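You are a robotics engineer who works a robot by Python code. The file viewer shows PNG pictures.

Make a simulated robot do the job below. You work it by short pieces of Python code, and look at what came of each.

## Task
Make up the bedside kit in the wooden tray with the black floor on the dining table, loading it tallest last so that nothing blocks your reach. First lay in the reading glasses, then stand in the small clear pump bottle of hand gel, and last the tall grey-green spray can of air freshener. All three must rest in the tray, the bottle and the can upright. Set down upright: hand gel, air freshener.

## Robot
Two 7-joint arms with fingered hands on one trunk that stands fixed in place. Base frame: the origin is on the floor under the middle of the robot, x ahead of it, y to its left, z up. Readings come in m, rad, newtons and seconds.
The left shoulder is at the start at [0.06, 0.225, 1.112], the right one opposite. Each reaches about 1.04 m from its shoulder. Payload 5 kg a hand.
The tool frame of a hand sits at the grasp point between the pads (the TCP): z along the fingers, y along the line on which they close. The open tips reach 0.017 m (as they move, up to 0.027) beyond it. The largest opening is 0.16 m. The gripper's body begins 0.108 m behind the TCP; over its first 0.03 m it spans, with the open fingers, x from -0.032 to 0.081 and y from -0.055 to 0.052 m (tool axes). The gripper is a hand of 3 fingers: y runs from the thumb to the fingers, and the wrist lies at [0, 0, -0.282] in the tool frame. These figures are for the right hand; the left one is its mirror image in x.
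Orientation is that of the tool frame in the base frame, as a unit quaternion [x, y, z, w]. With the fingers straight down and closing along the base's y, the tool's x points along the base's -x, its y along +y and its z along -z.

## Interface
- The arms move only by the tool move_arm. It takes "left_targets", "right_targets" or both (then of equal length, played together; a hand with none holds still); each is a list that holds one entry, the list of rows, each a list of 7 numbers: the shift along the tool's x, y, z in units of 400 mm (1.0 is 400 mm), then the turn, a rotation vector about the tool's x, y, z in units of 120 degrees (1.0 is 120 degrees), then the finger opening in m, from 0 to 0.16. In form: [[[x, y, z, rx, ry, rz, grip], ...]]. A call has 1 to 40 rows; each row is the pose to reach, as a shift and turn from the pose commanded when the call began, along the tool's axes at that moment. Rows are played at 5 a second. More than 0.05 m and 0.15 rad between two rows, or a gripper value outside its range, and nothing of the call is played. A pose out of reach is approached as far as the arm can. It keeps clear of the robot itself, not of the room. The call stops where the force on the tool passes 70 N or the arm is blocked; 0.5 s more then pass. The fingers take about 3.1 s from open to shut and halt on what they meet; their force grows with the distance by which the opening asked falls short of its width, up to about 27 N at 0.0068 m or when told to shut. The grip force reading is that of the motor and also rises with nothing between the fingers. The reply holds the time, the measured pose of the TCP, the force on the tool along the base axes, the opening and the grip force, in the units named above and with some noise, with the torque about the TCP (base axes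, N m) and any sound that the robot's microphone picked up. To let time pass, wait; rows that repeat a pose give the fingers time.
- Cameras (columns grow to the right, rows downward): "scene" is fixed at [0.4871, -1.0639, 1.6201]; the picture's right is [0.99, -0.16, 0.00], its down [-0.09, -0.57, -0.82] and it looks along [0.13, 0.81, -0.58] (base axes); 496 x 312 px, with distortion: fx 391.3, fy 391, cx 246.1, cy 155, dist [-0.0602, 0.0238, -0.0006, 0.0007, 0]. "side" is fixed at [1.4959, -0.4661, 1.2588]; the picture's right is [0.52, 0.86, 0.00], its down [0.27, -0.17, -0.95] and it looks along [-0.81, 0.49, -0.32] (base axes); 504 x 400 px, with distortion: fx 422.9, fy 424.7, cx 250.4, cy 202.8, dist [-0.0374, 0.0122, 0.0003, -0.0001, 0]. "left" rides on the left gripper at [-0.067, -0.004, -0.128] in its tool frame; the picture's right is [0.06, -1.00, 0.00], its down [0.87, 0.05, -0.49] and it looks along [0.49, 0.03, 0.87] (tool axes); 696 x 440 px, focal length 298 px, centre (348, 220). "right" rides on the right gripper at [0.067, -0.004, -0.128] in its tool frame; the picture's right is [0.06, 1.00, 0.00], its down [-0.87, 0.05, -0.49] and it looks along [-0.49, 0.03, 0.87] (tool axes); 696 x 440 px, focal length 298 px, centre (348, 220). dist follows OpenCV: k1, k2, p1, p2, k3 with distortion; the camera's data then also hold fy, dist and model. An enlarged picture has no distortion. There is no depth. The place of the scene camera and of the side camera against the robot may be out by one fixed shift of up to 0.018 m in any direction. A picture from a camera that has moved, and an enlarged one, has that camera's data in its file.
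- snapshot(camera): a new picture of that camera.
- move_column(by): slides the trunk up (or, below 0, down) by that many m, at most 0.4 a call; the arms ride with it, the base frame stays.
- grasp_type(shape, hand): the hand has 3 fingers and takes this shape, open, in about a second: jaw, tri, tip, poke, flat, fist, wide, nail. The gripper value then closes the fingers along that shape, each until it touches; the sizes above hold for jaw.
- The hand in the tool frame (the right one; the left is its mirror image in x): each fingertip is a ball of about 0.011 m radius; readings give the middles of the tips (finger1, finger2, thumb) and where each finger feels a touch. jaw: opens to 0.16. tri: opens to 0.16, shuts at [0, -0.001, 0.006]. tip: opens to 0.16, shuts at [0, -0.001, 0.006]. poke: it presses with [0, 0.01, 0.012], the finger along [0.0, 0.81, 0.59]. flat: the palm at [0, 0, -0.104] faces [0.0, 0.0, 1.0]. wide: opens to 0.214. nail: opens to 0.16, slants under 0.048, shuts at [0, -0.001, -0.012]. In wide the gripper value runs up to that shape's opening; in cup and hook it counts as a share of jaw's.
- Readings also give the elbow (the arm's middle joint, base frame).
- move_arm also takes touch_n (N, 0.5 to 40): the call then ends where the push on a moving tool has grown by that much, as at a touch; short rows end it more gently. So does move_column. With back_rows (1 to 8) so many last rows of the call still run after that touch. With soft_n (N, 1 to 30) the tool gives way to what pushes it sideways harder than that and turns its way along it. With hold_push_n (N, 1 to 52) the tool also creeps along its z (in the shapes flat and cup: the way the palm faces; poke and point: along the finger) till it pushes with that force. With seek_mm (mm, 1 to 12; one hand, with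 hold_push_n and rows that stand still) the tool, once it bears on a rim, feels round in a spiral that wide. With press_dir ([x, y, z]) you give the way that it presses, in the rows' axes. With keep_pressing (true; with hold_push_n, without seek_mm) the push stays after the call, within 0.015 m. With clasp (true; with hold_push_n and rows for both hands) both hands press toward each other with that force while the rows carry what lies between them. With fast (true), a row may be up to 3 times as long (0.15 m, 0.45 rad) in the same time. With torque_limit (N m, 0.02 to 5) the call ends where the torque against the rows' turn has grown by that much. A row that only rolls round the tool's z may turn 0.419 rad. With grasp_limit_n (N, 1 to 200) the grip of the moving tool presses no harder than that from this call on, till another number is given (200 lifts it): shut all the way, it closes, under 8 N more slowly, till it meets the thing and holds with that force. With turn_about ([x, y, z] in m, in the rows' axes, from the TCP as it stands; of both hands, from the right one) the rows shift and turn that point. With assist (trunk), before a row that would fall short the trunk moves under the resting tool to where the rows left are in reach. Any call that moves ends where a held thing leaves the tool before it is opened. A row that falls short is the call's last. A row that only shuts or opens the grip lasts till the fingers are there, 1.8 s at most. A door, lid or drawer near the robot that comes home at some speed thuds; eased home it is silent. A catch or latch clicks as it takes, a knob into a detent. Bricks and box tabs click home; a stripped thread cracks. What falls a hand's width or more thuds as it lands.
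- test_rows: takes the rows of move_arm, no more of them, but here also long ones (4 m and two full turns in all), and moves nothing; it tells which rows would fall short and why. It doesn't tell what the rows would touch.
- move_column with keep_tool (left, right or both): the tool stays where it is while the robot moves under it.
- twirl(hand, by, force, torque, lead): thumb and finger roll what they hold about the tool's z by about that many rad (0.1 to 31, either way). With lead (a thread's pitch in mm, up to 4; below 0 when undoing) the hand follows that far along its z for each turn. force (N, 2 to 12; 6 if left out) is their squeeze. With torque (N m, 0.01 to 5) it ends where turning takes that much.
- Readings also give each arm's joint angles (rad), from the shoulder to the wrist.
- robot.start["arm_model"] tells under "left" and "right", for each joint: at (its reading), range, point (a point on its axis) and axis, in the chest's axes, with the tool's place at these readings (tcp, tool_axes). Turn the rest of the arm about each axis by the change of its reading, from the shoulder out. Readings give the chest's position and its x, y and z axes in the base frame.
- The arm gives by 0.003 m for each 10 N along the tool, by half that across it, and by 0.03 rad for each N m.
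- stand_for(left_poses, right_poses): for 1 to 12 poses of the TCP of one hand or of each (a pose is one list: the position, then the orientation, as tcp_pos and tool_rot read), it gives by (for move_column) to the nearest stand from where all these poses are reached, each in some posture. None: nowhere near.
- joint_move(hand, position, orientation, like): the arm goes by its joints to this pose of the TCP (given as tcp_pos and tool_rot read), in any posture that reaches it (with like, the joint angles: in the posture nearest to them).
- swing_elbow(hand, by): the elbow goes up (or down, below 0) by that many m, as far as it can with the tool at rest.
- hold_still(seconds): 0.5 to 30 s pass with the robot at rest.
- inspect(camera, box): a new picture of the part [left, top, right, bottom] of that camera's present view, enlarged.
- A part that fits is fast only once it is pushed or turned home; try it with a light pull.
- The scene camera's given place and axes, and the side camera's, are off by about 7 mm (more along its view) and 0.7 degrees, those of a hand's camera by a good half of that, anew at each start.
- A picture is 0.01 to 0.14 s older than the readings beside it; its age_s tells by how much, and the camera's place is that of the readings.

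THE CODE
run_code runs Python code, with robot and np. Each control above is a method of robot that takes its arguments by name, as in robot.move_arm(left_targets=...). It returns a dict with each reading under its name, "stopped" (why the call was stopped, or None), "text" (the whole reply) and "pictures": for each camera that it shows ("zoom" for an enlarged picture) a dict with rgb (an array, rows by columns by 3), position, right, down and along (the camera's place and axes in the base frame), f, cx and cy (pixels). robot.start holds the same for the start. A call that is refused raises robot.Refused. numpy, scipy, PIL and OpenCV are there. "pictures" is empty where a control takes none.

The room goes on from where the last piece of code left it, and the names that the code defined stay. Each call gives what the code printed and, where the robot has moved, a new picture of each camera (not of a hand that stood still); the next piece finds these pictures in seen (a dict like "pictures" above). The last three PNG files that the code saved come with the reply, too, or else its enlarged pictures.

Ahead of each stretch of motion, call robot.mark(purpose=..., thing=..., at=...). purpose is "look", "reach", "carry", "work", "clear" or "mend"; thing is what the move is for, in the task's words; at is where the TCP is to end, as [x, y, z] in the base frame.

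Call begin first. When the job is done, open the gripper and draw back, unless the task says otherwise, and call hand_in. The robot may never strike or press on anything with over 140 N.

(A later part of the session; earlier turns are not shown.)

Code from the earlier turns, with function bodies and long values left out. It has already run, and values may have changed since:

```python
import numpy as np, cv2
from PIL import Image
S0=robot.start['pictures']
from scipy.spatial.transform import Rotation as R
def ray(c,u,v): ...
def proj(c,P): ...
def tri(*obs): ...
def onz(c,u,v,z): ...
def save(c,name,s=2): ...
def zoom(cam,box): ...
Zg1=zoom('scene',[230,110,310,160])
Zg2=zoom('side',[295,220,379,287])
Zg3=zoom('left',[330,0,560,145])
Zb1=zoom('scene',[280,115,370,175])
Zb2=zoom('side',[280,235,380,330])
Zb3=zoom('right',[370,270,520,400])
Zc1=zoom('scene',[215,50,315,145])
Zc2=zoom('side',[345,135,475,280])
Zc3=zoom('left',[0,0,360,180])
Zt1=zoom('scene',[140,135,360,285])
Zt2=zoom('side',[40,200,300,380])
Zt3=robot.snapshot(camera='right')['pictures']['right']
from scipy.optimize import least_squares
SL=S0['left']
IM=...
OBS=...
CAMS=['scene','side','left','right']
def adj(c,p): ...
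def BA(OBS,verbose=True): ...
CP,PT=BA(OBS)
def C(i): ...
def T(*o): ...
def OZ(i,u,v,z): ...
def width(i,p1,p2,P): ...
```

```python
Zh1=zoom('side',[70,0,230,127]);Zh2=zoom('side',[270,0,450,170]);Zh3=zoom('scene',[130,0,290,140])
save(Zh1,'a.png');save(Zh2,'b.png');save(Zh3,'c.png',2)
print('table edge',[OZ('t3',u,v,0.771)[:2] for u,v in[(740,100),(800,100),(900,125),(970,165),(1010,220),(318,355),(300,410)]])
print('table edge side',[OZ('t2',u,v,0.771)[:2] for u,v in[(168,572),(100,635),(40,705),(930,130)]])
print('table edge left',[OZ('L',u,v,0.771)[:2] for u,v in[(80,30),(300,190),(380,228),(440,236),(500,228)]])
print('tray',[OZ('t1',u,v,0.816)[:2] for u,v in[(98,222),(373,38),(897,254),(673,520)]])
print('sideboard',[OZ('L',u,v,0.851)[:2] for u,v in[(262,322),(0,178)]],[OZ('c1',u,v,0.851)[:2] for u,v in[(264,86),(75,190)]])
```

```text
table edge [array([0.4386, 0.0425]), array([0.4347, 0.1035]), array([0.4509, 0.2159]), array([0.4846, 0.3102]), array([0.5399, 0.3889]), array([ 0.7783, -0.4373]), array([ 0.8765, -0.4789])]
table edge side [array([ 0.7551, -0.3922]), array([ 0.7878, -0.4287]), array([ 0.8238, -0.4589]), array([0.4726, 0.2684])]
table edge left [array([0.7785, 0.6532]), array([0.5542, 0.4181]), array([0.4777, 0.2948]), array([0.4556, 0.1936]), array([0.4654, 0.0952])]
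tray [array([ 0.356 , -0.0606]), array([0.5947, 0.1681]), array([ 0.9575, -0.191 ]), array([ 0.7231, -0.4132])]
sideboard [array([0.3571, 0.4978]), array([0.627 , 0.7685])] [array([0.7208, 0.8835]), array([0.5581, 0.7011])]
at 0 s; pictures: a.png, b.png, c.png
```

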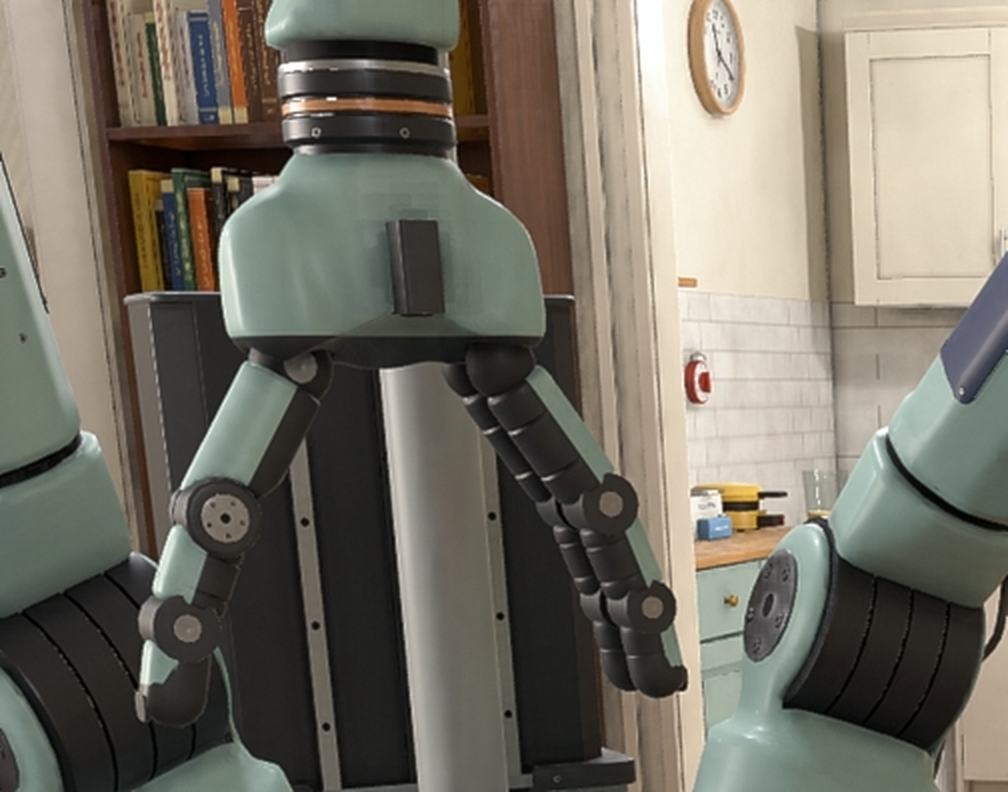

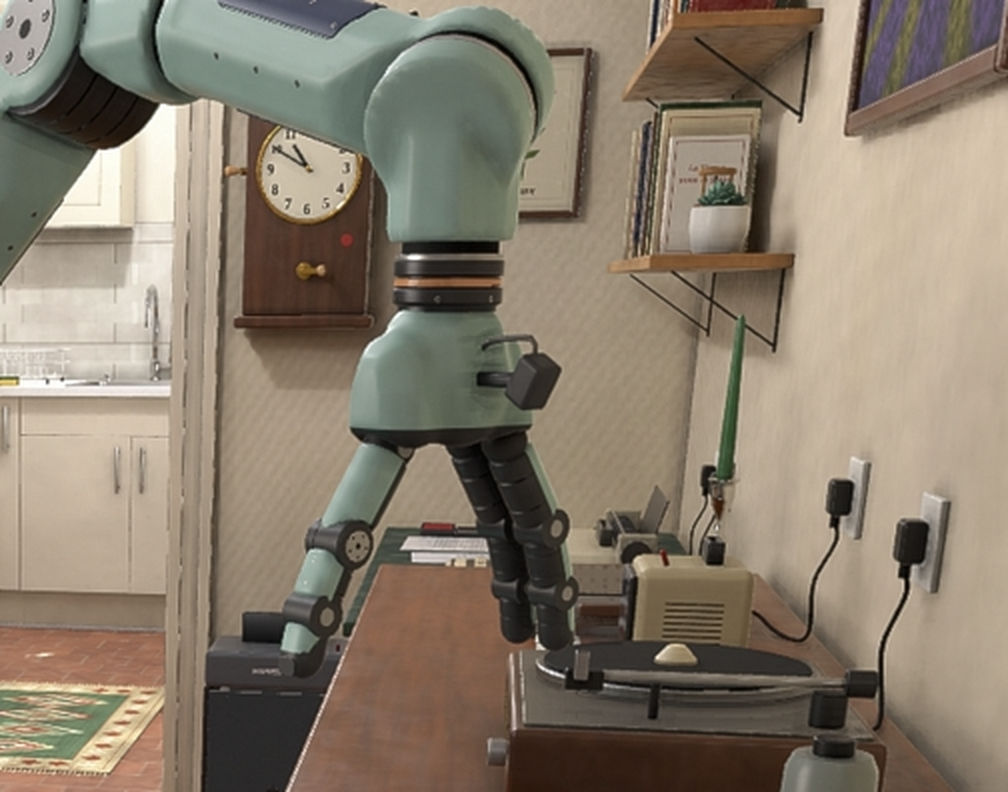

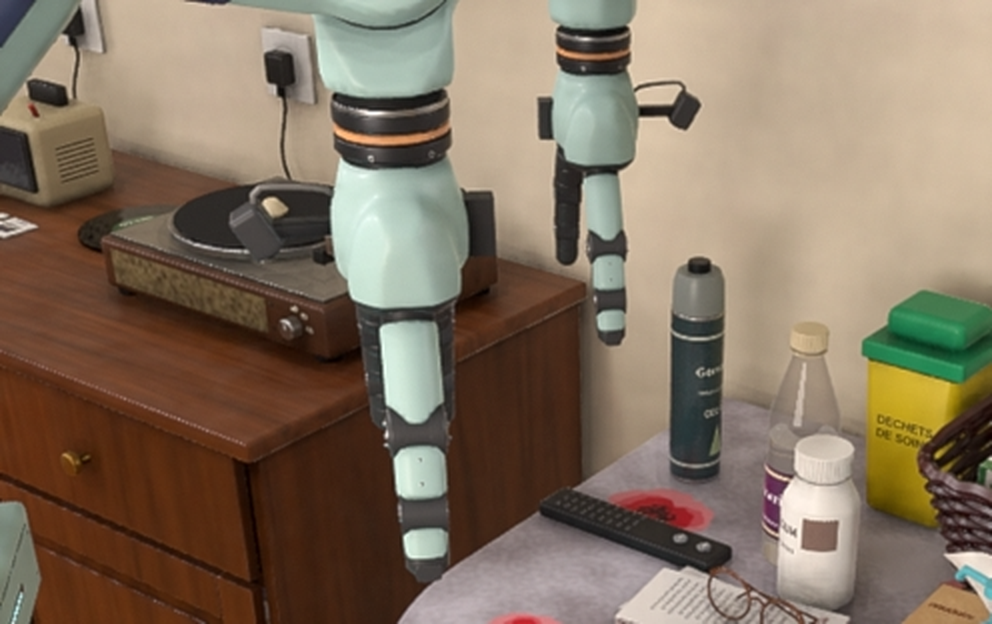

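```python
def ori(az,pitch):
    # fingers point along azimuth az, pitch degrees below level; y to the left, x down/back
    a,p=np.radians(az),np.radians(pitch)
    z=np.array([np.cos(a)*np.cos(p),np.sin(a)*np.cos(p),-np.sin(p)]);y=np.array([-np.sin(a),np.cos(a),0])
    return R.from_matrix(np.c_[np.cross(y,z),y,z])
def oriR(az,pitch): return ori(az,pitch)*R.from_rotvec([0,0,np.pi])
CMD={h:(np.array(robot.start[h+'_tcp_pos'],float),R.from_quat(robot.start[h+'_tool_rot']),0.16) for h in('left','right')}
def mix(A,B,t): return (A[0]+(B[0]-A[0])*t, A[1]*R.from_rotvec((A[1].inv()*B[1]).as_rotvec()*t), A[2]+(B[2]-A[2])*t)
def path(W,blend=0.06,v=0.04,w=0.12,acc=3,dec=4,n=None):
    W=[(np.array(p,float),r,g) for p,r,g in W];D=[W[0]];cur=W[0]
    for i in range(1,len(W)):
        if i<len(W)-1:
            b=blend[i-1] if hasattr(blend,'__len__') else blend
            l0=np.linalg.norm(W[i][0]-W[i-1][0]);l1=np.linalg.norm(W[i+1][0]-W[i][0])
            A=mix(W[i],W[i-1],min(.5,b/max(l0,1e-6)));B=mix(W[i],W[i+1],min(.5,b/max(l1,1e-6)))
            D+=[mix(cur,A,t) for t in np.linspace(0,1,40)[1:]]
            D+=[mix(mix(A,W[i],t),mix(W[i],B,t),t) for t in np.linspace(0,1,40)[1:]];cur=B
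        else: D+=[mix(cur,W[i],t) for t in np.linspace(0,1,40)[1:]]
    s=np.r_[0,np.cumsum([max(np.linalg.norm(b[0]-a[0])/v,(a[1].inv()*b[1]).magnitude()/w,1e-9) for a,b in zip(D,D[1:])])]
    N=n or int(np.ceil(s[-1]+(acc+dec)/2))
    tt=(np.arange(N*20)+.5)/20
    sp=np.minimum(1,np.minimum(tt/acc,(N-tt)/dec));sp=np.sin(sp*np.pi/2)**2
    cs=np.cumsum(sp)[19::20];cs=cs/cs[-1]*s[-1]
    out=[]
    for c in cs:
        j=min(max(np.searchsorted(s,c),1),len(s)-1);out.append(mix(D[j-1],D[j],min(1,(c-s[j-1])/(s[j]-s[j-1]))))
    return out
def rows(base,P):
    p0,r0,_=base
    return [[[float(x) for x in np.r_[r0.inv().apply(p-p0)/0.4,(r0.inv()*r).as_rotvec()/np.radians(120),min(max(g,0),.16)]] for p,r,g in P]]
def test(h,P): 
    r=robot.test_rows(**{h+'_targets':rows(CMD[h],P)});print(len(P),'rows:',r['text'])
LAST={}
def go(h,P,**kw):
    global LAST
    r=robot.move_arm(**{h+'_targets':rows(CMD[h],P)},**kw);LAST=r
    m=np.array(r[h+'_tcp_pos']);q=R.from_quat(r[h+'_tool_rot'])
    if r['stopped']: CMD[h]=(m,q,P[-1][2])
    else: CMD[h]=P[-1]
    print('stopped:',r['stopped'],'| err',(m-P[-1][0]).round(4),np.degrees((q*P[-1][1].inv()).as_rotvec()).round(2))
    print('\n'.join(l for l in r['text'].split('\n') if not l.startswith('right_' if h=='left' else 'left_') and not l.startswith('chest axes')))
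    return r
nG=np.array([.838,.545,0]);aG=np.array([.545,-.838,0])
G=0.783*nG+0.257*aG+[0,0,.817];RG=ori(33,75)
pre=G-RG.apply([0,0,.085])
print(G,pre)
P1=path([CMD['left'],(pre-RG.apply([0,0,.07]),RG,.16),(pre,RG,.16)],blend=.07)
test('left',P1+[(G,RG,.16)])
print(robot.stand_for(left_poses=[list(G)+list(RG.as_quat()),[.796,.55,.89]+list(ori(24,25).as_quat()),[.70,-.08,.92]+list(ori(-15,25).as_quat()),[.628,.031,.835]+list(ori(-10,75).as_quat())],
 right_poses=[[.939,.031,.823]+list(oriR(36,35).as_quat()),[.80,-.19,.85]+list(oriR(15,35).as_quat())])['text'])
```

```text
[0.796219 0.211369 0.817   ] [0.77776857 0.19938715 0.8991037 ]
12 rows: every row is in reach
left fingertips at the last pose, as now bent (base frame): [[0.761, 0.296, 0.813], [0.736, 0.28, 0.806], [0.848, 0.135, 0.811]]
by: -0.1
at 0 s; pictures: scene, side
```

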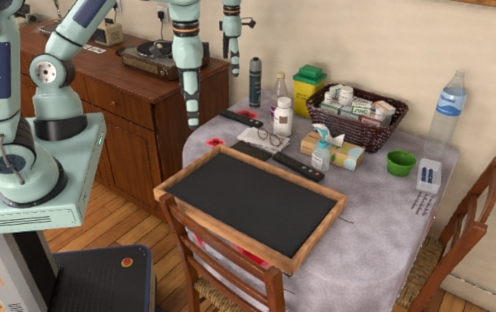

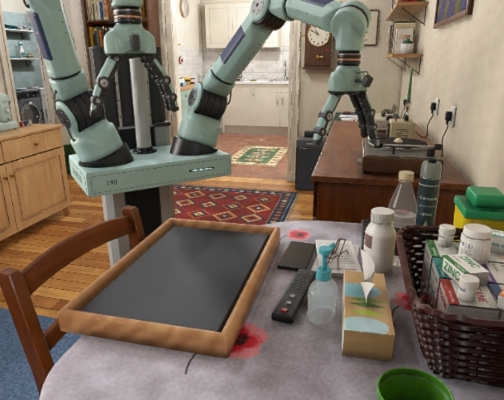

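```python
def sf(h,p,r): return robot.stand_for(**{h+'_poses':[[float(x) for x in list(p)+list(r.as_quat())]]})['text'].split('\n')[0]
for h,p,r in [('left',G,RG),('left',[.796,.55,.89],ori(24,25)),('left',[.70,-.08,.92],ori(-15,25)),('left',[.628,.031,.835],ori(-10,75)),('right',[.939,.031,.823],oriR(36,35)),('right',[.939,.031,.823],oriR(30,35)),('right',[.939,.031,.823],oriR(33,30)),('right',[.80,-.19,.85],oriR(15,35))]:
    print(h,p,sf(h,p,r))
Rb=oriR(36,35);Bp=np.array([.939,.031,.823])
print((CMD['right'][1].inv()*Rb).as_rotvec(),np.degrees((CMD['right'][1].inv()*Rb).magnitude()))
Pt=path([CMD['right'],(Bp-Rb.apply([0,0,.16]),Rb,.11),(Bp,Rb,.10)])
test('right',Pt)
```

```text
left [0.796219 0.211369 0.817   ] by: 0.0
left [0.796, 0.55, 0.89] by: 0.0
left [0.7, -0.08, 0.92] by: 0.0
left [0.628, 0.031, 0.835] by: 0.0
right [0.939, 0.031, 0.823] by: -0.1
right [0.939, 0.031, 0.823] by: -0.1
right [0.939, 0.031, 0.823] by: -0.1
right [0.8, -0.19, 0.85] by: 0.0
[-1.18217578  0.3806098   2.26720033] 148.11375402935374
29 rows: every row is in reach
right fingertips at the last pose, as now bent (base frame): [[1.006, -0.034, 0.832], [0.992, -0.044, 0.807], [0.89, 0.107, 0.82]]
at 0 s; pictures: scene, side
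```

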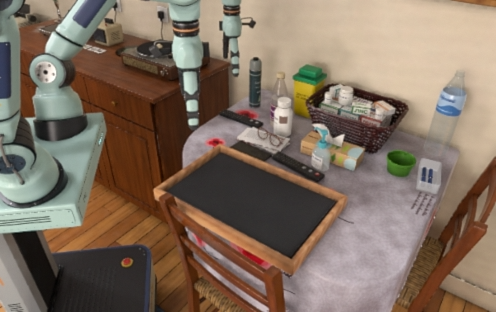

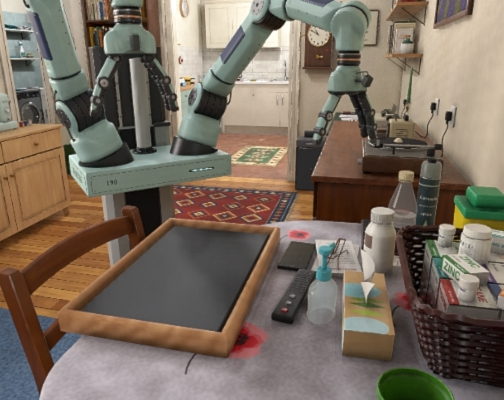

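```python
robot.mark(purpose='reach',thing='reading glasses',at=[float(x) for x in G])
r=go('left',P1)
Lp=robot.snapshot(camera='left')['pictures']['left']
print(proj(Lp,G))
Lz=zoom('left',[218,110,478,274])
Sz=zoom('side',[270,150,420,290])
save(Lz,'a.png',1.5);save(Sz,'b.png',2)
```

```text
stopped: None | err [-0.0011  0.     -0.0013] [-0.07 -0.11 -0.2 ]
clock: 3.4
left_tcp_pos: [0.7767, 0.1994, 0.8978]
left_tool_rot: [-0.28, 0.951, 0.036, 0.126]
left_force: [-0.7, -0.3, -0.1]
left_wrist_torque: [-0.01, -0.01, -0.01]
left_grip_width: 0.1599
left_grip_force: 0.1
left_shape: jaw
left_fingertips: [[-0.0155, 0.0914, 0.0056], [0.015, 0.0902, 0.006], [-0.0003, -0.0923, 0.0048]]
left_joint angles: [-0.267, 0.969, -0.271, 1.234, -0.649, 0.962, 2.232]
left_elbow: [0.4012, 0.2142, 1.3282]
left joints allow a turn about the tool's z of: [5.411, -1.92]
trunk travel left (down, up): [-0.5, 0.09]
chest position: [-0.0012, 0.0009, 1.1158]
[346.09316965 155.885822  ]
at 3 s; pictures: scene, left, side, a.png, b.png
```

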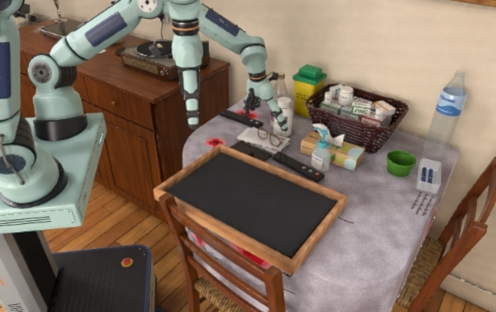

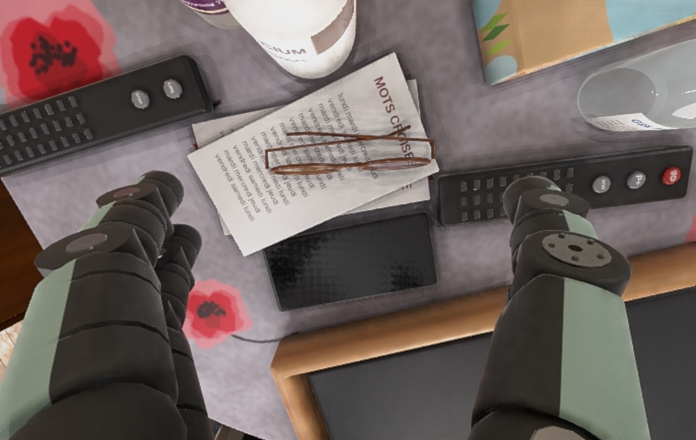

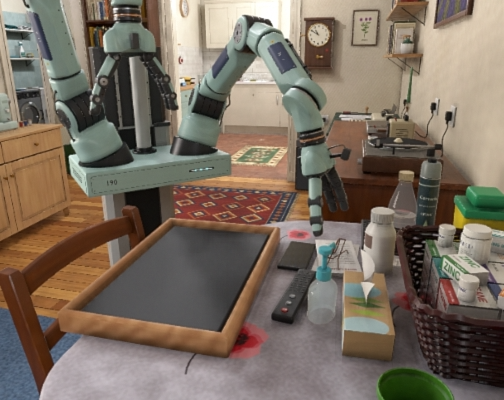

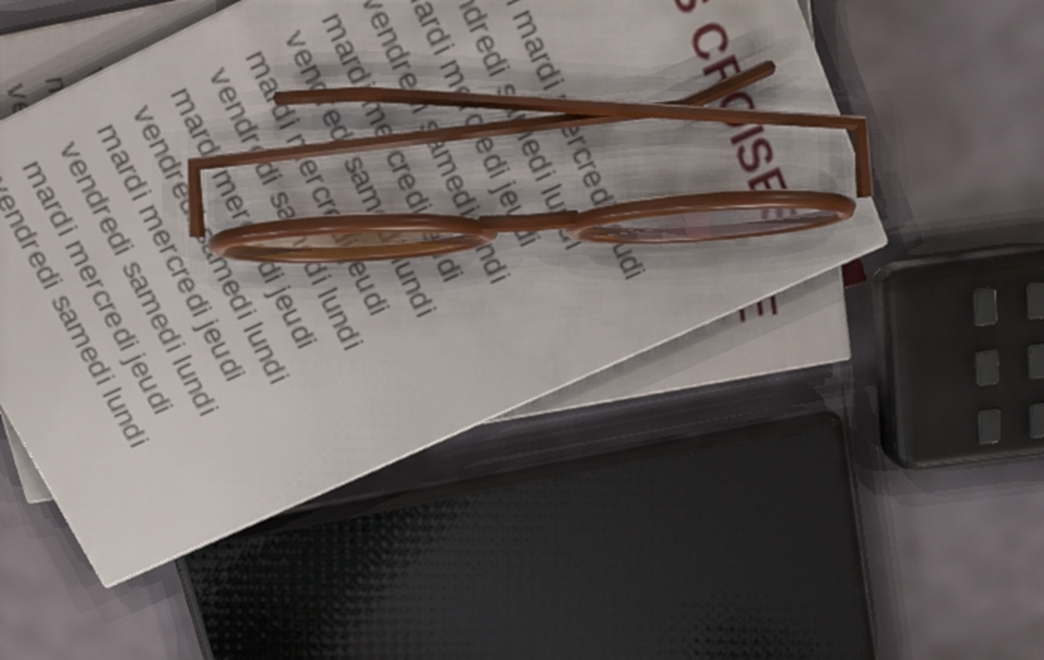

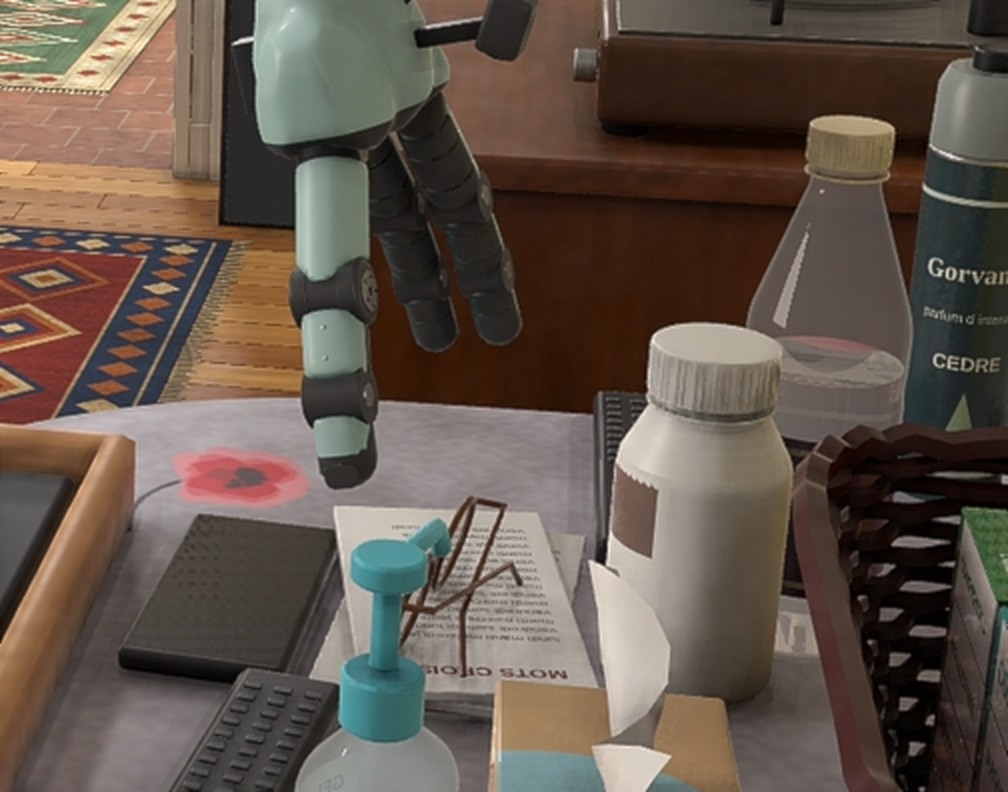

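```python
def adj(c,p):
    c=dict(c);M=np.c_[c['right'],c['down'],c['along']].astype(float)
    c['position']=np.array(c['position'])+M@p[:3]
    M=M@R.from_rotvec(p[3:6]).as_matrix()
    c['right'],c['down'],c['along']=M.T
    return c
def BA(OBS,verbose=True):
    names=list(OBS)
    P0=np.array([tri(*[(IM[i][0],u/IM[i][2],v/IM[i][2]) for i,u,v in OBS[n]])[0] for n in names])
    def res(x):
        cp=x[:24].reshape(4,6);sh=x[24:27];P=x[27:].reshape(-1,3);r=[]
        for j,n in enumerate(CAMS):
            if j<2:
                M=np.c_[S0[n]['right'],S0[n]['down'],S0[n]['along']]
                r+=list((M@cp[j,:3]-sh)/0.005)+list(cp[j,3:]/0.008)
            else:r+=list(cp[j,:3]/0.0025)+list(cp[j,3:]/0.0045)
        r+=list(sh/0.008);cc={i:adj(IM[i][0],cp[CAMS.index(IM[i][1])]) for i in IM}
        for n,p in zip(names,P):
            for i,u,v in OBS[n]:
                c=cc[i];s=IM[i][2]
                d=np.linalg.norm(p-c['position'])
                sig=0.004 if n in ('A','B','C','D','tis') else 0.0007
                r+=list((proj(c,p)-np.array([u,v])/s)/c['f']*d/sig)
        return np.array(r)
    s=least_squares(res,np.r_[np.zeros(27),P0.ravel()],loss='soft_l1',f_scale=2)
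    cp=s.x[:24].reshape(4,6);P=dict(zip(names,s.x[27:].reshape(-1,3)))
    if verbose:
        print(cp.round(4),s.x[24:27].round(4),s.cost)
        for n,p0 in zip(names,P0):
            print(n,P[n].round(4),tri(*[(adj(IM[i][0],cp[CAMS.index(IM[i][1])]),u/IM[i][2],v/IM[i][2]) for i,u,v in OBS[n]])[1])
    return cp,P
IM['lz']=(Lz,'left',1.5);IM['lp']=(Lp,'left',1)
OBS['hinge'].append(('lz',195,164));OBS['bk1'].append(('lz',106,587));OBS['bk2'].append(('lp',188,155))
OBS['red'].append(('lp',671,176));OBS['P+'].append(('lp',636,180.5));OBS['son'].append(('lp',601,185))
OBS['lire'].append(('lp',172,89));OBS['stop'].append(('lp',140,99.5));OBS['box1b'].append(('lp',488,85))
OBS['hingeF']=[('g2',545,217),('g3',385,108),('lz',196,235)]
OBS['hinge2']=[('g1',655,362),('g2',457,453),('lz',860,123)]
OBS['tipn']=[('g1',648,424),('g2',515,588),('lz',772,67)]
OBS['tipf']=[('g1',427,301),('g2',638,396),('lz',277,99)]
OBS['bk4']=[('g1',626,506),('lz',887,243)]
CP,PT=BA(OBS)
h2F=OZ('lz',865,195,PT['hinge2'][2]);print(h2F)
e1=(PT['hinge']+PT['hingeF'])/2;e2=(PT['hinge2']+h2F)/2
print(e1,e2,(e1+e2)/2,np.linalg.norm(e1-e2),np.degrees(np.arctan2(*(e1-e2)[[1,0]])))
# check the hand camera against the known fingertips
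im=Lp['rgb'].copy();tp=np.array(LAST['left_tcp_pos']);tr=R.from_quat(LAST['left_tool_rot'])
for f in LAST['left_fingertips']:
    P=tp+tr.apply(f);c=C('lp');u=proj(c,P);cv2.circle(im,tuple(int(x) for x in u.round()),int(298*.011/((P-c['position'])@c['along'])),(0,255,0),1)
Image.fromarray(im).resize((1392,880)).save('a.png')
```

```text
[[ 0.0045  0.0023  0.0032  0.0118  0.0005 -0.0054]
 [ 0.0007  0.0024 -0.0092  0.0015  0.0023  0.0134]
 [-0.0005  0.0002 -0.0029 -0.0019  0.0021  0.0007]
 [-0.0011 -0.0013  0.0028  0.0052 -0.0035 -0.0015]] [ 0.0055 -0.0015 -0.0013] 24.12564754220879
red [ 0.9133 -0.0334  0.7877] [0.0003, 0.0004, 0.0001, 0.0001]
P+ [ 0.8965 -0.0108  0.7877] [0.0002, 0.0002, 0.0004, 0.0002]
son [0.8794 0.0116 0.7875] [0.0002, 0.0001, 0.0003, 0.0003]
pump [0.947  0.0351 0.918 ] [0.0008, 0.0002, 0.0008]
tis [0.9351 0.1482 0.8833] [0.0028, 0.0024, 0.0031]
box1 [0.902  0.1357 0.8214] [0.0002, 0.0005, 0.0006]
box2 [0.9596 0.1964 0.8211] [0.0002, 0.0005, 0.0004]
box3 [ 1.063  -0.0135  0.821 ] [0.0001, 0.0001]
box3b [ 1.0631 -0.0139  0.7683] [0.0002, 0.0002]
box1b [0.9028 0.1359 0.7684] [0.0009, 0.0008, 0.0007]
bk1 [0.6695 0.2488 0.7828] [0.0002, 0.0005, 0.0005, 0.0004]
bk2 [0.7284 0.3296 0.7813] [0.0003, 0.0003, 0.0001, 0.0005]
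hinge [0.7709 0.2644 0.8162] [0.0001, 0.0001, 0.0002, 0.0002]
bk3 [0.7525 0.3382 0.7758] [0.0004, 0.0002, 0.0005]
lire [0.7723 0.3585 0.7845] [0.0001, 0.0002, 0.0001]
stop [0.7522 0.3781 0.785 ] [0.0001, 0.0, 0.0001]
A [ 0.3559 -0.0549  0.8109] [0.0013, 0.0013]
B [0.5991 0.1833 0.8048] [0.0023, 0.0075, 0.0088]
C [ 0.957  -0.1906  0.8143] [0.0031, 0.0033, 0.0018]
D [ 0.7213 -0.4239  0.8158] [0.0048, 0.0036, 0.0025]
stem [ 0.9578 -0.2682  0.7698] [0.0001, 0.0003, 0.0003]
cantop [0.7985 0.5486 0.9994] [0.0002, 0.0002]
water [0.8654 0.357  1.0039] [0.0002, 0.0002]
white [0.8663 0.2843 0.9217] [0.0001, 0.0001]
hingeF [0.7593 0.2584 0.817 ] [0.0002, 0.0001, 0.0002]
hinge2 [0.8365 0.1624 0.8168] [0.0003, 0.0002, 0.0003]
tipn [0.8405 0.1768 0.7844] [0.0005, 0.0002, 0.0006]
tipf [0.786  0.2627 0.783 ] [0.0002, 0.0002, 0.0003]
bk4 [0.8231 0.136  0.7823] [0.0001, 0.0001]
[0.8261 0.1546 0.8168]
[0.76508983 0.26139761 0.81657954] [0.83130191 0.15852419 0.81678873] [0.79819587 0.2099609  0.81668413] 0.12233978544793604 122.76641756215574
at 3 s; pictures: a.png
```

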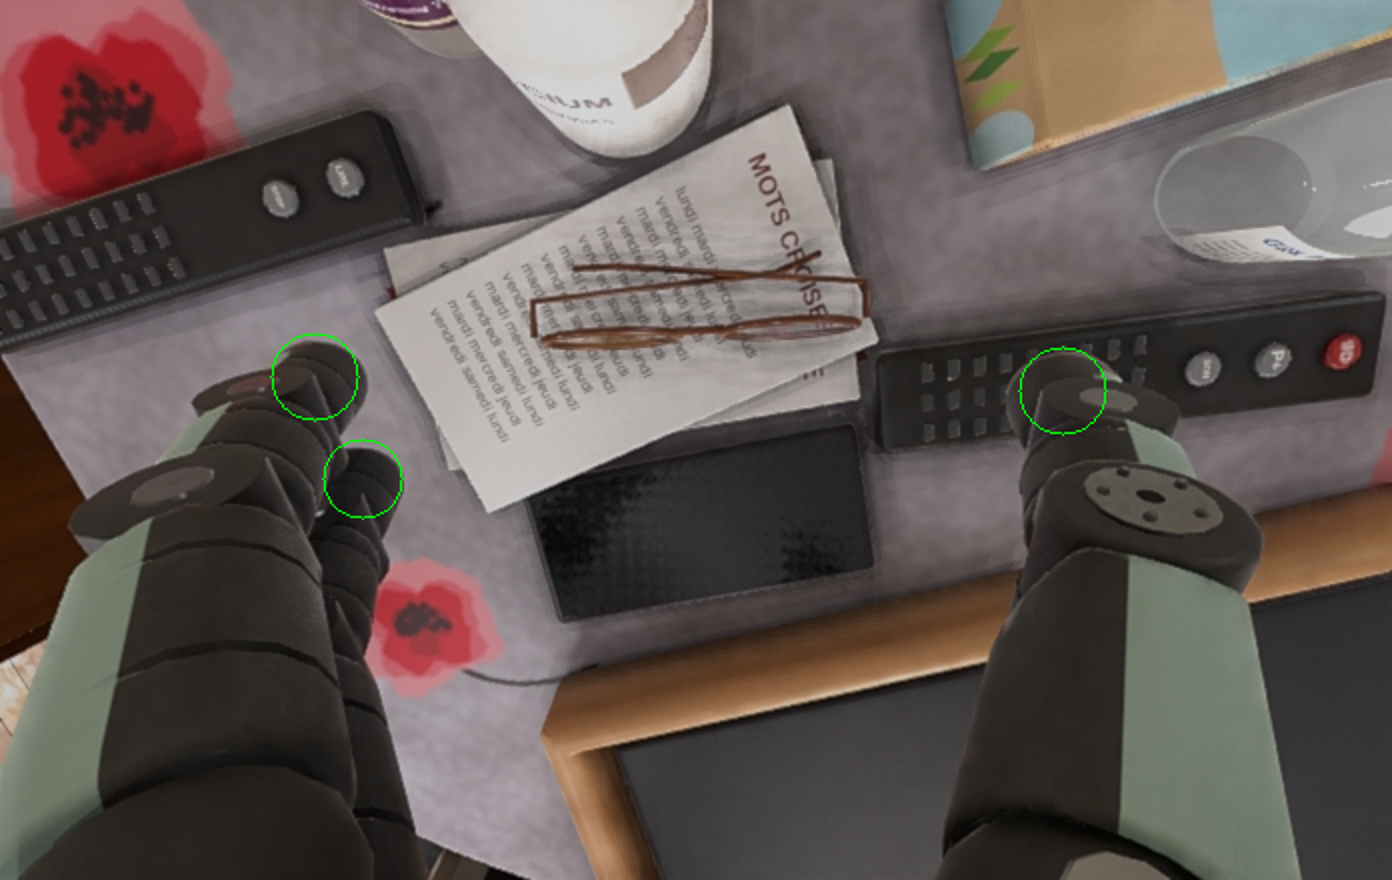

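```python
G=np.array([.7988,.2098,.8175])
robot.mark(purpose='reach',thing='reading glasses',at=[float(x) for x in G])
r=go('left',path([CMD['left'],(G,RG,.146)],v=.022,acc=2,dec=3))
Lq=robot.snapshot(camera='left')['pictures']['left']
Sz=zoom('side',[290,200,390,290]);Sz2=zoom('scene',[225,100,315,160])
save(Sz,'a.png',2);save(Sz2,'b.png',2)
tp=np.array(r['left_tcp_pos']);tr=R.from_quat(r['left_tool_rot'])
print([ (tp+tr.apply(f)).round(4) for f in r['left_fingertips']])
print([tr.inv().apply(p-tp).round(4) for p in (PT['hinge'],PT['hingeF'],PT['hinge2'],h2F)])
```

```text
stopped: None | err [ 0.0008  0.     -0.0029] [-0.07 -0.11 -0.2 ]
clock: 5.0
left_tcp_pos: [0.7996, 0.2098, 0.8146]
left_tool_rot: [-0.28, 0.951, 0.036, 0.126]
left_force: [0.8, 0.7, 0.1]
left_wrist_torque: [-0.04, 0.01, 0.01]
left_grip_width: 0.1474
left_grip_force: 0.1
left_shape: jaw
left_fingertips: [[-0.0152, 0.0821, 0.0082], [0.0154, 0.0821, 0.0083], [-0.0001, -0.0811, 0.006]]
left_joint angles: [-0.194, 1.131, -0.269, 1.117, -0.614, 0.881, 2.234]
left_elbow: [0.433, 0.2145, 1.2623]
left joints allow a turn about the tool's z of: [5.411, -1.745]
trunk travel left (down, up): [-0.5, 0.09]
chest position: [-0.0013, 0.0007, 1.1158]
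[array([0.7693, 0.2879, 0.8105]), array([0.7445, 0.2719, 0.8024]), array([0.8449, 0.1425, 0.809 ])]
[array([-0.0057,  0.0615, -0.0003]), array([ 0.0067,  0.0627, -0.0044]), array([-0.0057, -0.0598, -0.0006]), array([ 0.0068, -0.0608, -0.004 ])]
at 5 s; pictures: scene, left, side, a.png, b.png
```

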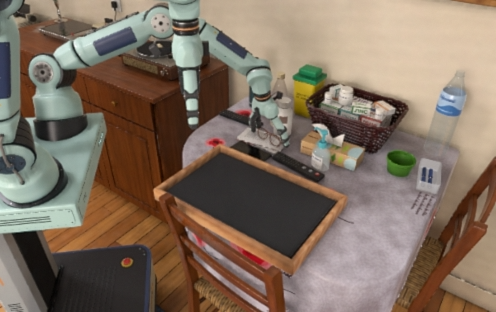

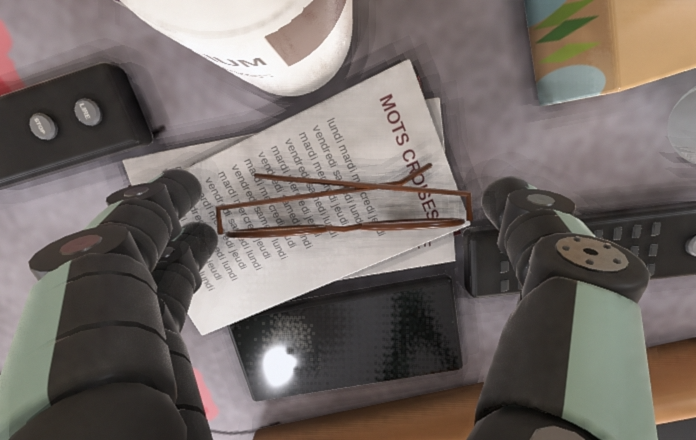

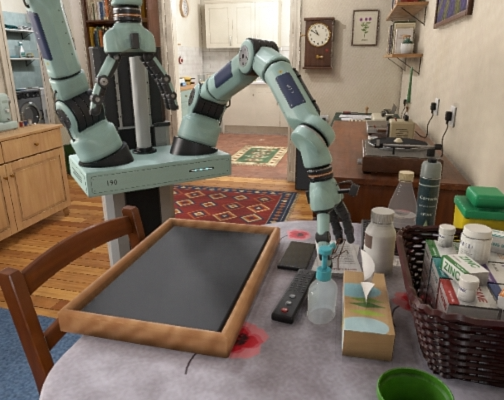

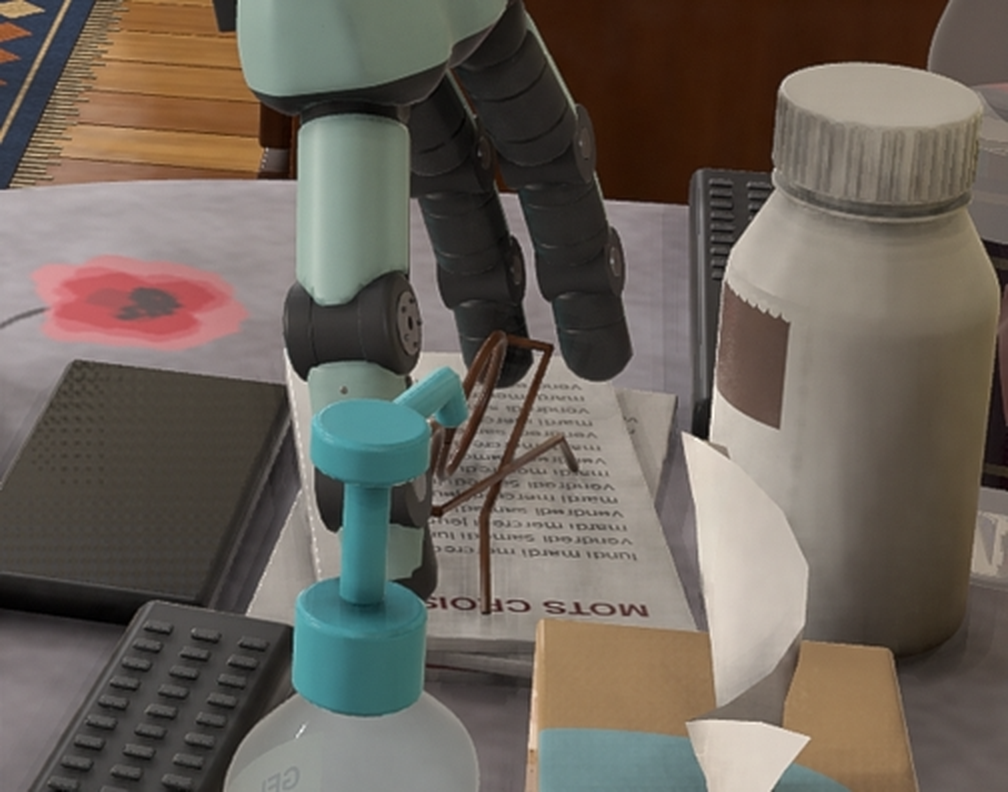

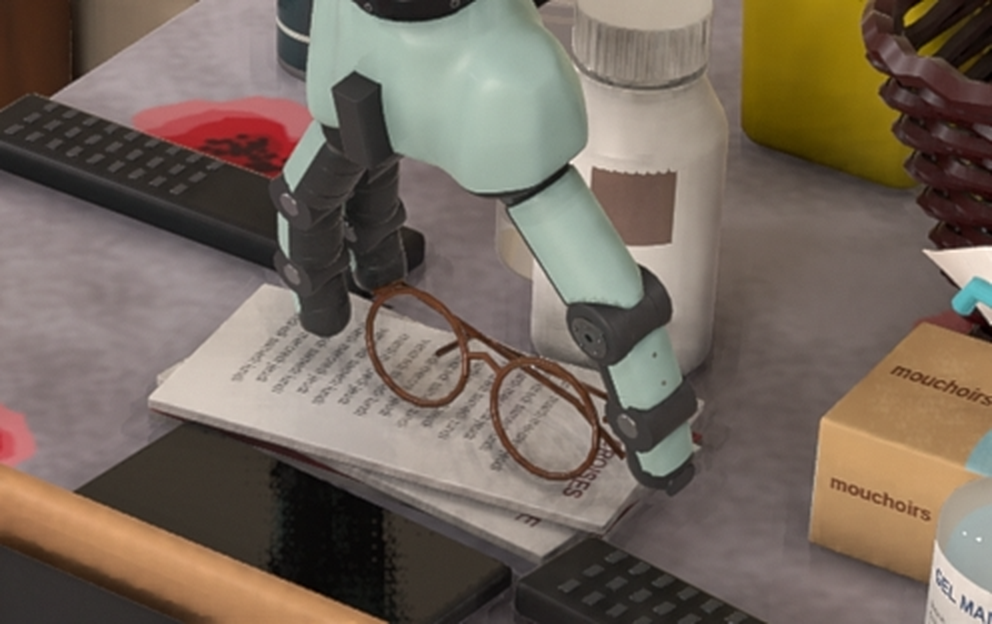

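```python
r=go('left',[(G,RG,0.0)],grasp_limit_n=5)
Lz=zoom('left',[170,100,520,320]);save(Lz,'a.png',1.5)
Sz2=zoom('scene',[225,100,315,160]);save(Sz2,'b.png',2)
```

```text
stopped: None | err [ 0.0008  0.0002 -0.0026] [-0.07 -0.11 -0.2 ]
clock: 7.2
left_tcp_pos: [0.7996, 0.21, 0.8149]
left_tool_rot: [-0.28, 0.951, 0.036, 0.126]
left_force: [0.6, 0.0, 1.1]
left_mean force: [0.07, -0.06, -0.13]
left_wrist_torque: [0.0, -0.01, -0.02]
left_grip_width: 0.112
left_grip_force: 5.2
left_shape: jaw
left_fingertips: [[-0.0149, 0.0625, 0.007], [0.0154, 0.068, 0.0062], [0.0005, -0.0722, 0.0054]]
left_touch: [[-0.0096, 0.0596, 0.0036], [0.013, 0.0605, 0.0071], [0.0004, -0.062, 0.0022]]
left_joint angles: [-0.194, 1.131, -0.269, 1.119, -0.614, 0.88, 2.236]
left_elbow: [0.433, 0.2145, 1.2623]
left joints allow a turn about the tool's z of: [5.411, -1.745]
trunk travel left (down, up): [-0.5, 0.09]
chest position: [-0.0013, 0.0007, 1.1158]
at 7 s; pictures: scene, left, side, a.png, b.png
```

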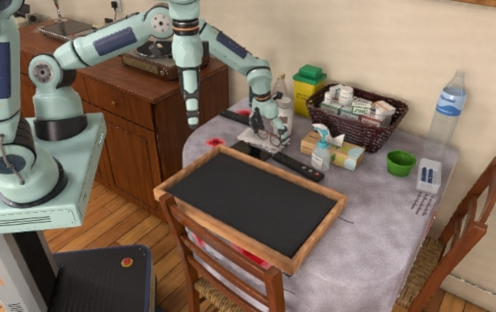

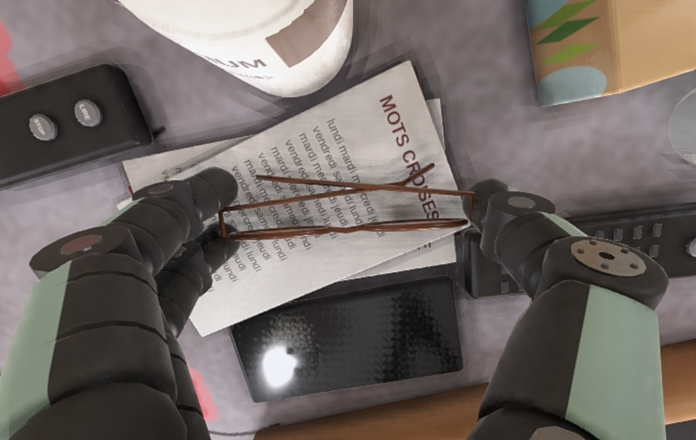

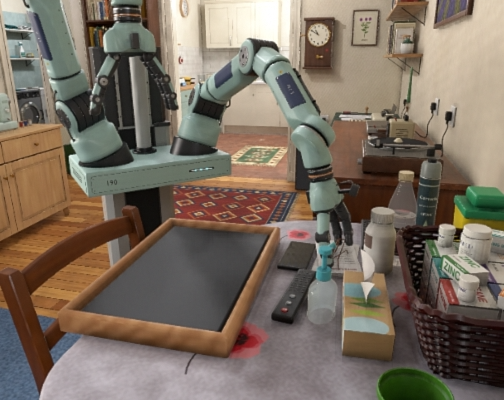

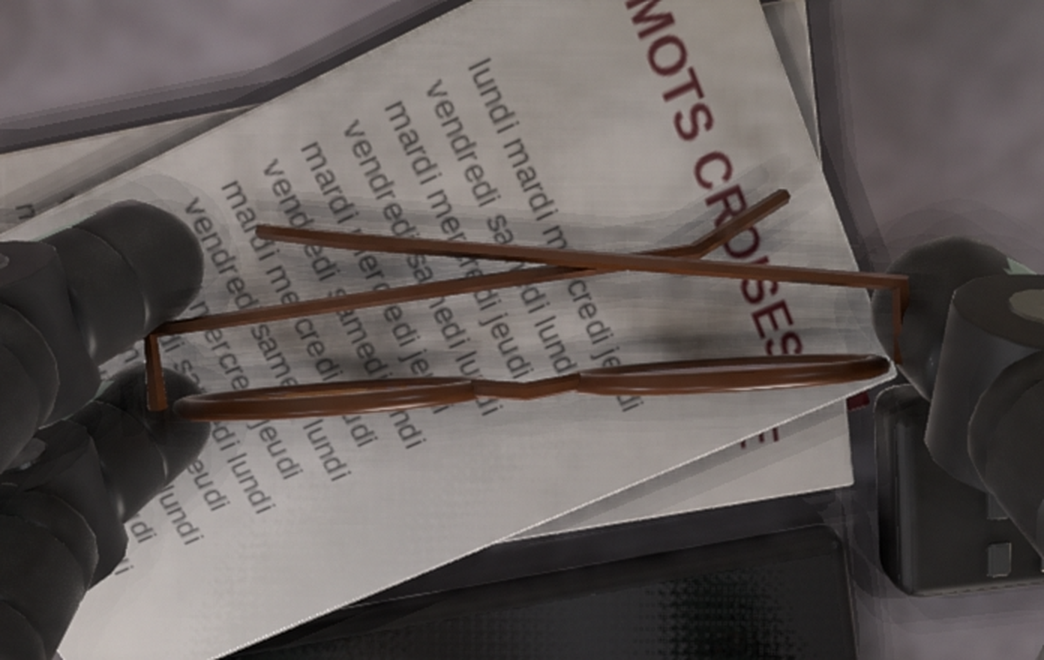

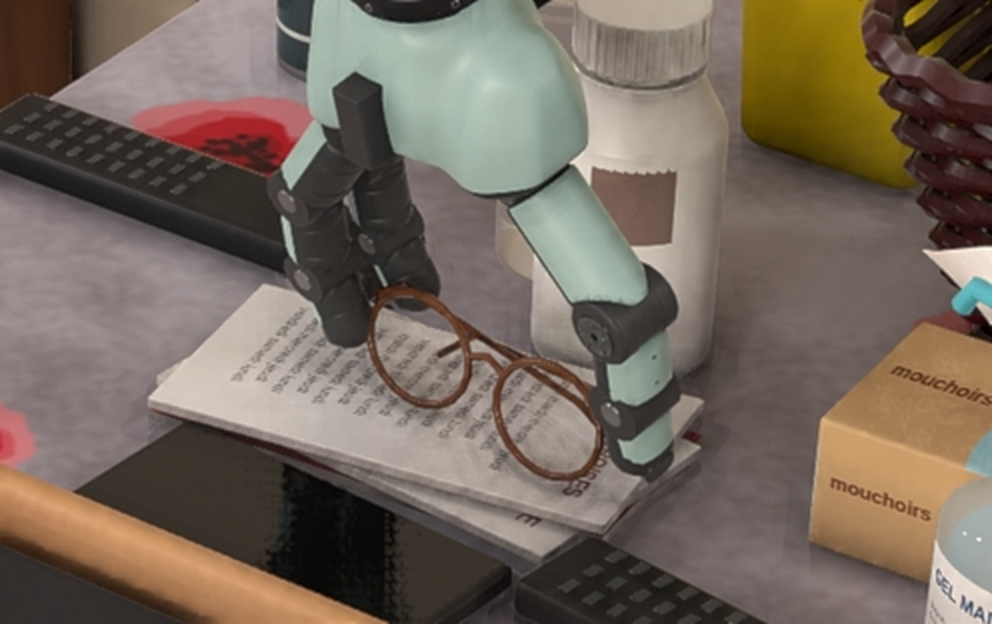

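```python
print('floor B',T(('t1',377,72),('t2',884,180),('lp',309,374)),T(('t1',377,72),('L',484,164)))
print('floor A',T(('t1',148,231),('t2',526,148),('t3',653,36)))
print('floor C',T(('t1',848,272),('t3',497,456)))
fl=np.array([OZ('t1',u,v,0.797) for u,v in[(148,231),(377,72),(848,272),(665,505)]]);print(fl)
TC=np.array([.6585,-.125,0]);tu=np.array([.711,-.703,0]);tv=np.array([.703,.711,0])
print([(round((p-TC)@tu,3),round((p-TC)@tv,3)) for p in fl])
Gp=TC-0.15*tu+0.035*tv+[0,0,.797+(.8175-.782)];RGp=ori(-45,75);print(Gp)
P2=path([CMD['left'],(G+[-.008,-.005,.075],RG,0),(Gp+[0,0,.07],RGp,0),(Gp+[0,0,.014],RGp,0)],blend=.05,v=.03,w=.11,acc=4,dec=4)
test('left',P2)
```

```text
floor B (array([0.5952, 0.14  , 0.7963]), [0.0014, 0.0008, 0.001]) (array([0.5926, 0.1469, 0.7922]), [0.0043, 0.0043])
floor A (array([ 0.3936, -0.0608,  0.7988]), [0.001, 0.0029, 0.0035])
floor C (array([ 0.9237, -0.1882,  0.7954]), [0.0007, 0.0007])
[[ 0.3932 -0.057   0.797 ]
 [ 0.596   0.1373  0.797 ]
 [ 0.9235 -0.1893  0.797 ]
 [ 0.7269 -0.3889  0.797 ]]
[(np.float64(-0.236), np.float64(-0.138)), (np.float64(-0.229), np.float64(0.143)), (np.float64(0.234), np.float64(0.141)), (np.float64(0.234), np.float64(-0.14))]
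[0.576455 0.005335 0.8325  ]
20 rows: every row is in reach
left fingertips at the last pose, as now bent (base frame): [[0.633, 0.037, 0.842], [0.616, 0.062, 0.835], [0.527, -0.047, 0.84]]
at 7 s; pictures: scene, side
```

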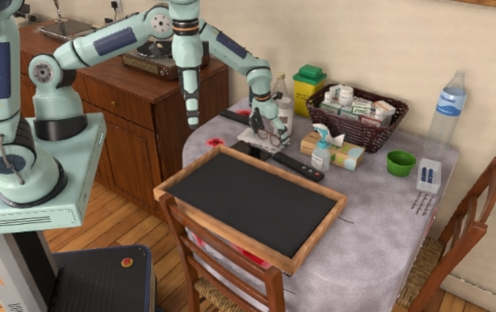

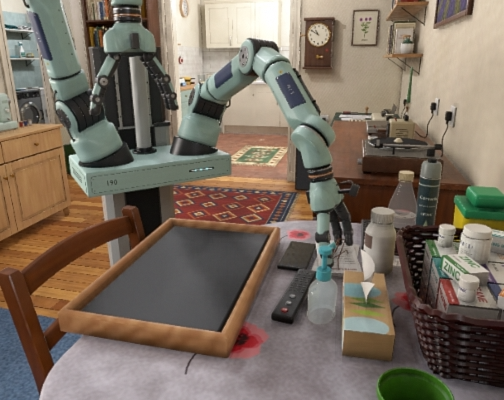

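```python
Gp=TC-0.155*tu+0.028*tv+[0,0,.8325]
robot.mark(purpose='carry',thing='reading glasses',at=[float(x) for x in Gp])
P2=path([CMD['left'],(G+[-.008,-.005,.075],RG,0),(Gp+[0,0,.07],RGp,0),(Gp+[0,0,.012],RGp,0)],blend=.05,v=.03,w=.11,acc=4,dec=4)
r=go('left',P2)
Sz=zoom('side',[150,190,290,300]);Sz2=zoom('scene',[160,130,270,210])
save(Sz,'a.png',2);save(Sz2,'b.png',2)
```

```text
stopped: None | err [ 0.0013 -0.0017 -0.0018] [-0.09  0.11  0.03]
clock: 11.6
left_tcp_pos: [0.5693, 0.0022, 0.8427]
left_tool_rot: [0.379, 0.916, -0.051, 0.12]
left_force: [0.7, 0.0, -0.3]
left_wrist_torque: [0.0, 0.03, 0.0]
left_grip_width: 0.1108
left_grip_force: 5.3
left_shape: jaw
left_fingertips: [[-0.0149, 0.0625, 0.007], [0.0154, 0.068, 0.0062], [0.0005, -0.0722, 0.0054]]
left_touch: [[-0.0096, 0.0603, 0.0049], [0.0126, 0.0603, 0.0068], [0.0, -0.0615, 0.0012]]
left_joint angles: [-0.304, 0.798, 0.04, 1.953, -0.846, 0.412, 1.674]
left_elbow: [0.3581, 0.2211, 1.3802]
left joints allow a turn about the tool's z of: [4.887, -3.316]
trunk travel left (down, up): [-0.5, 0.09]
chest position: [-0.0014, 0.0007, 1.1161]
at 12 s; pictures: scene, left, side, a.png, b.png
```

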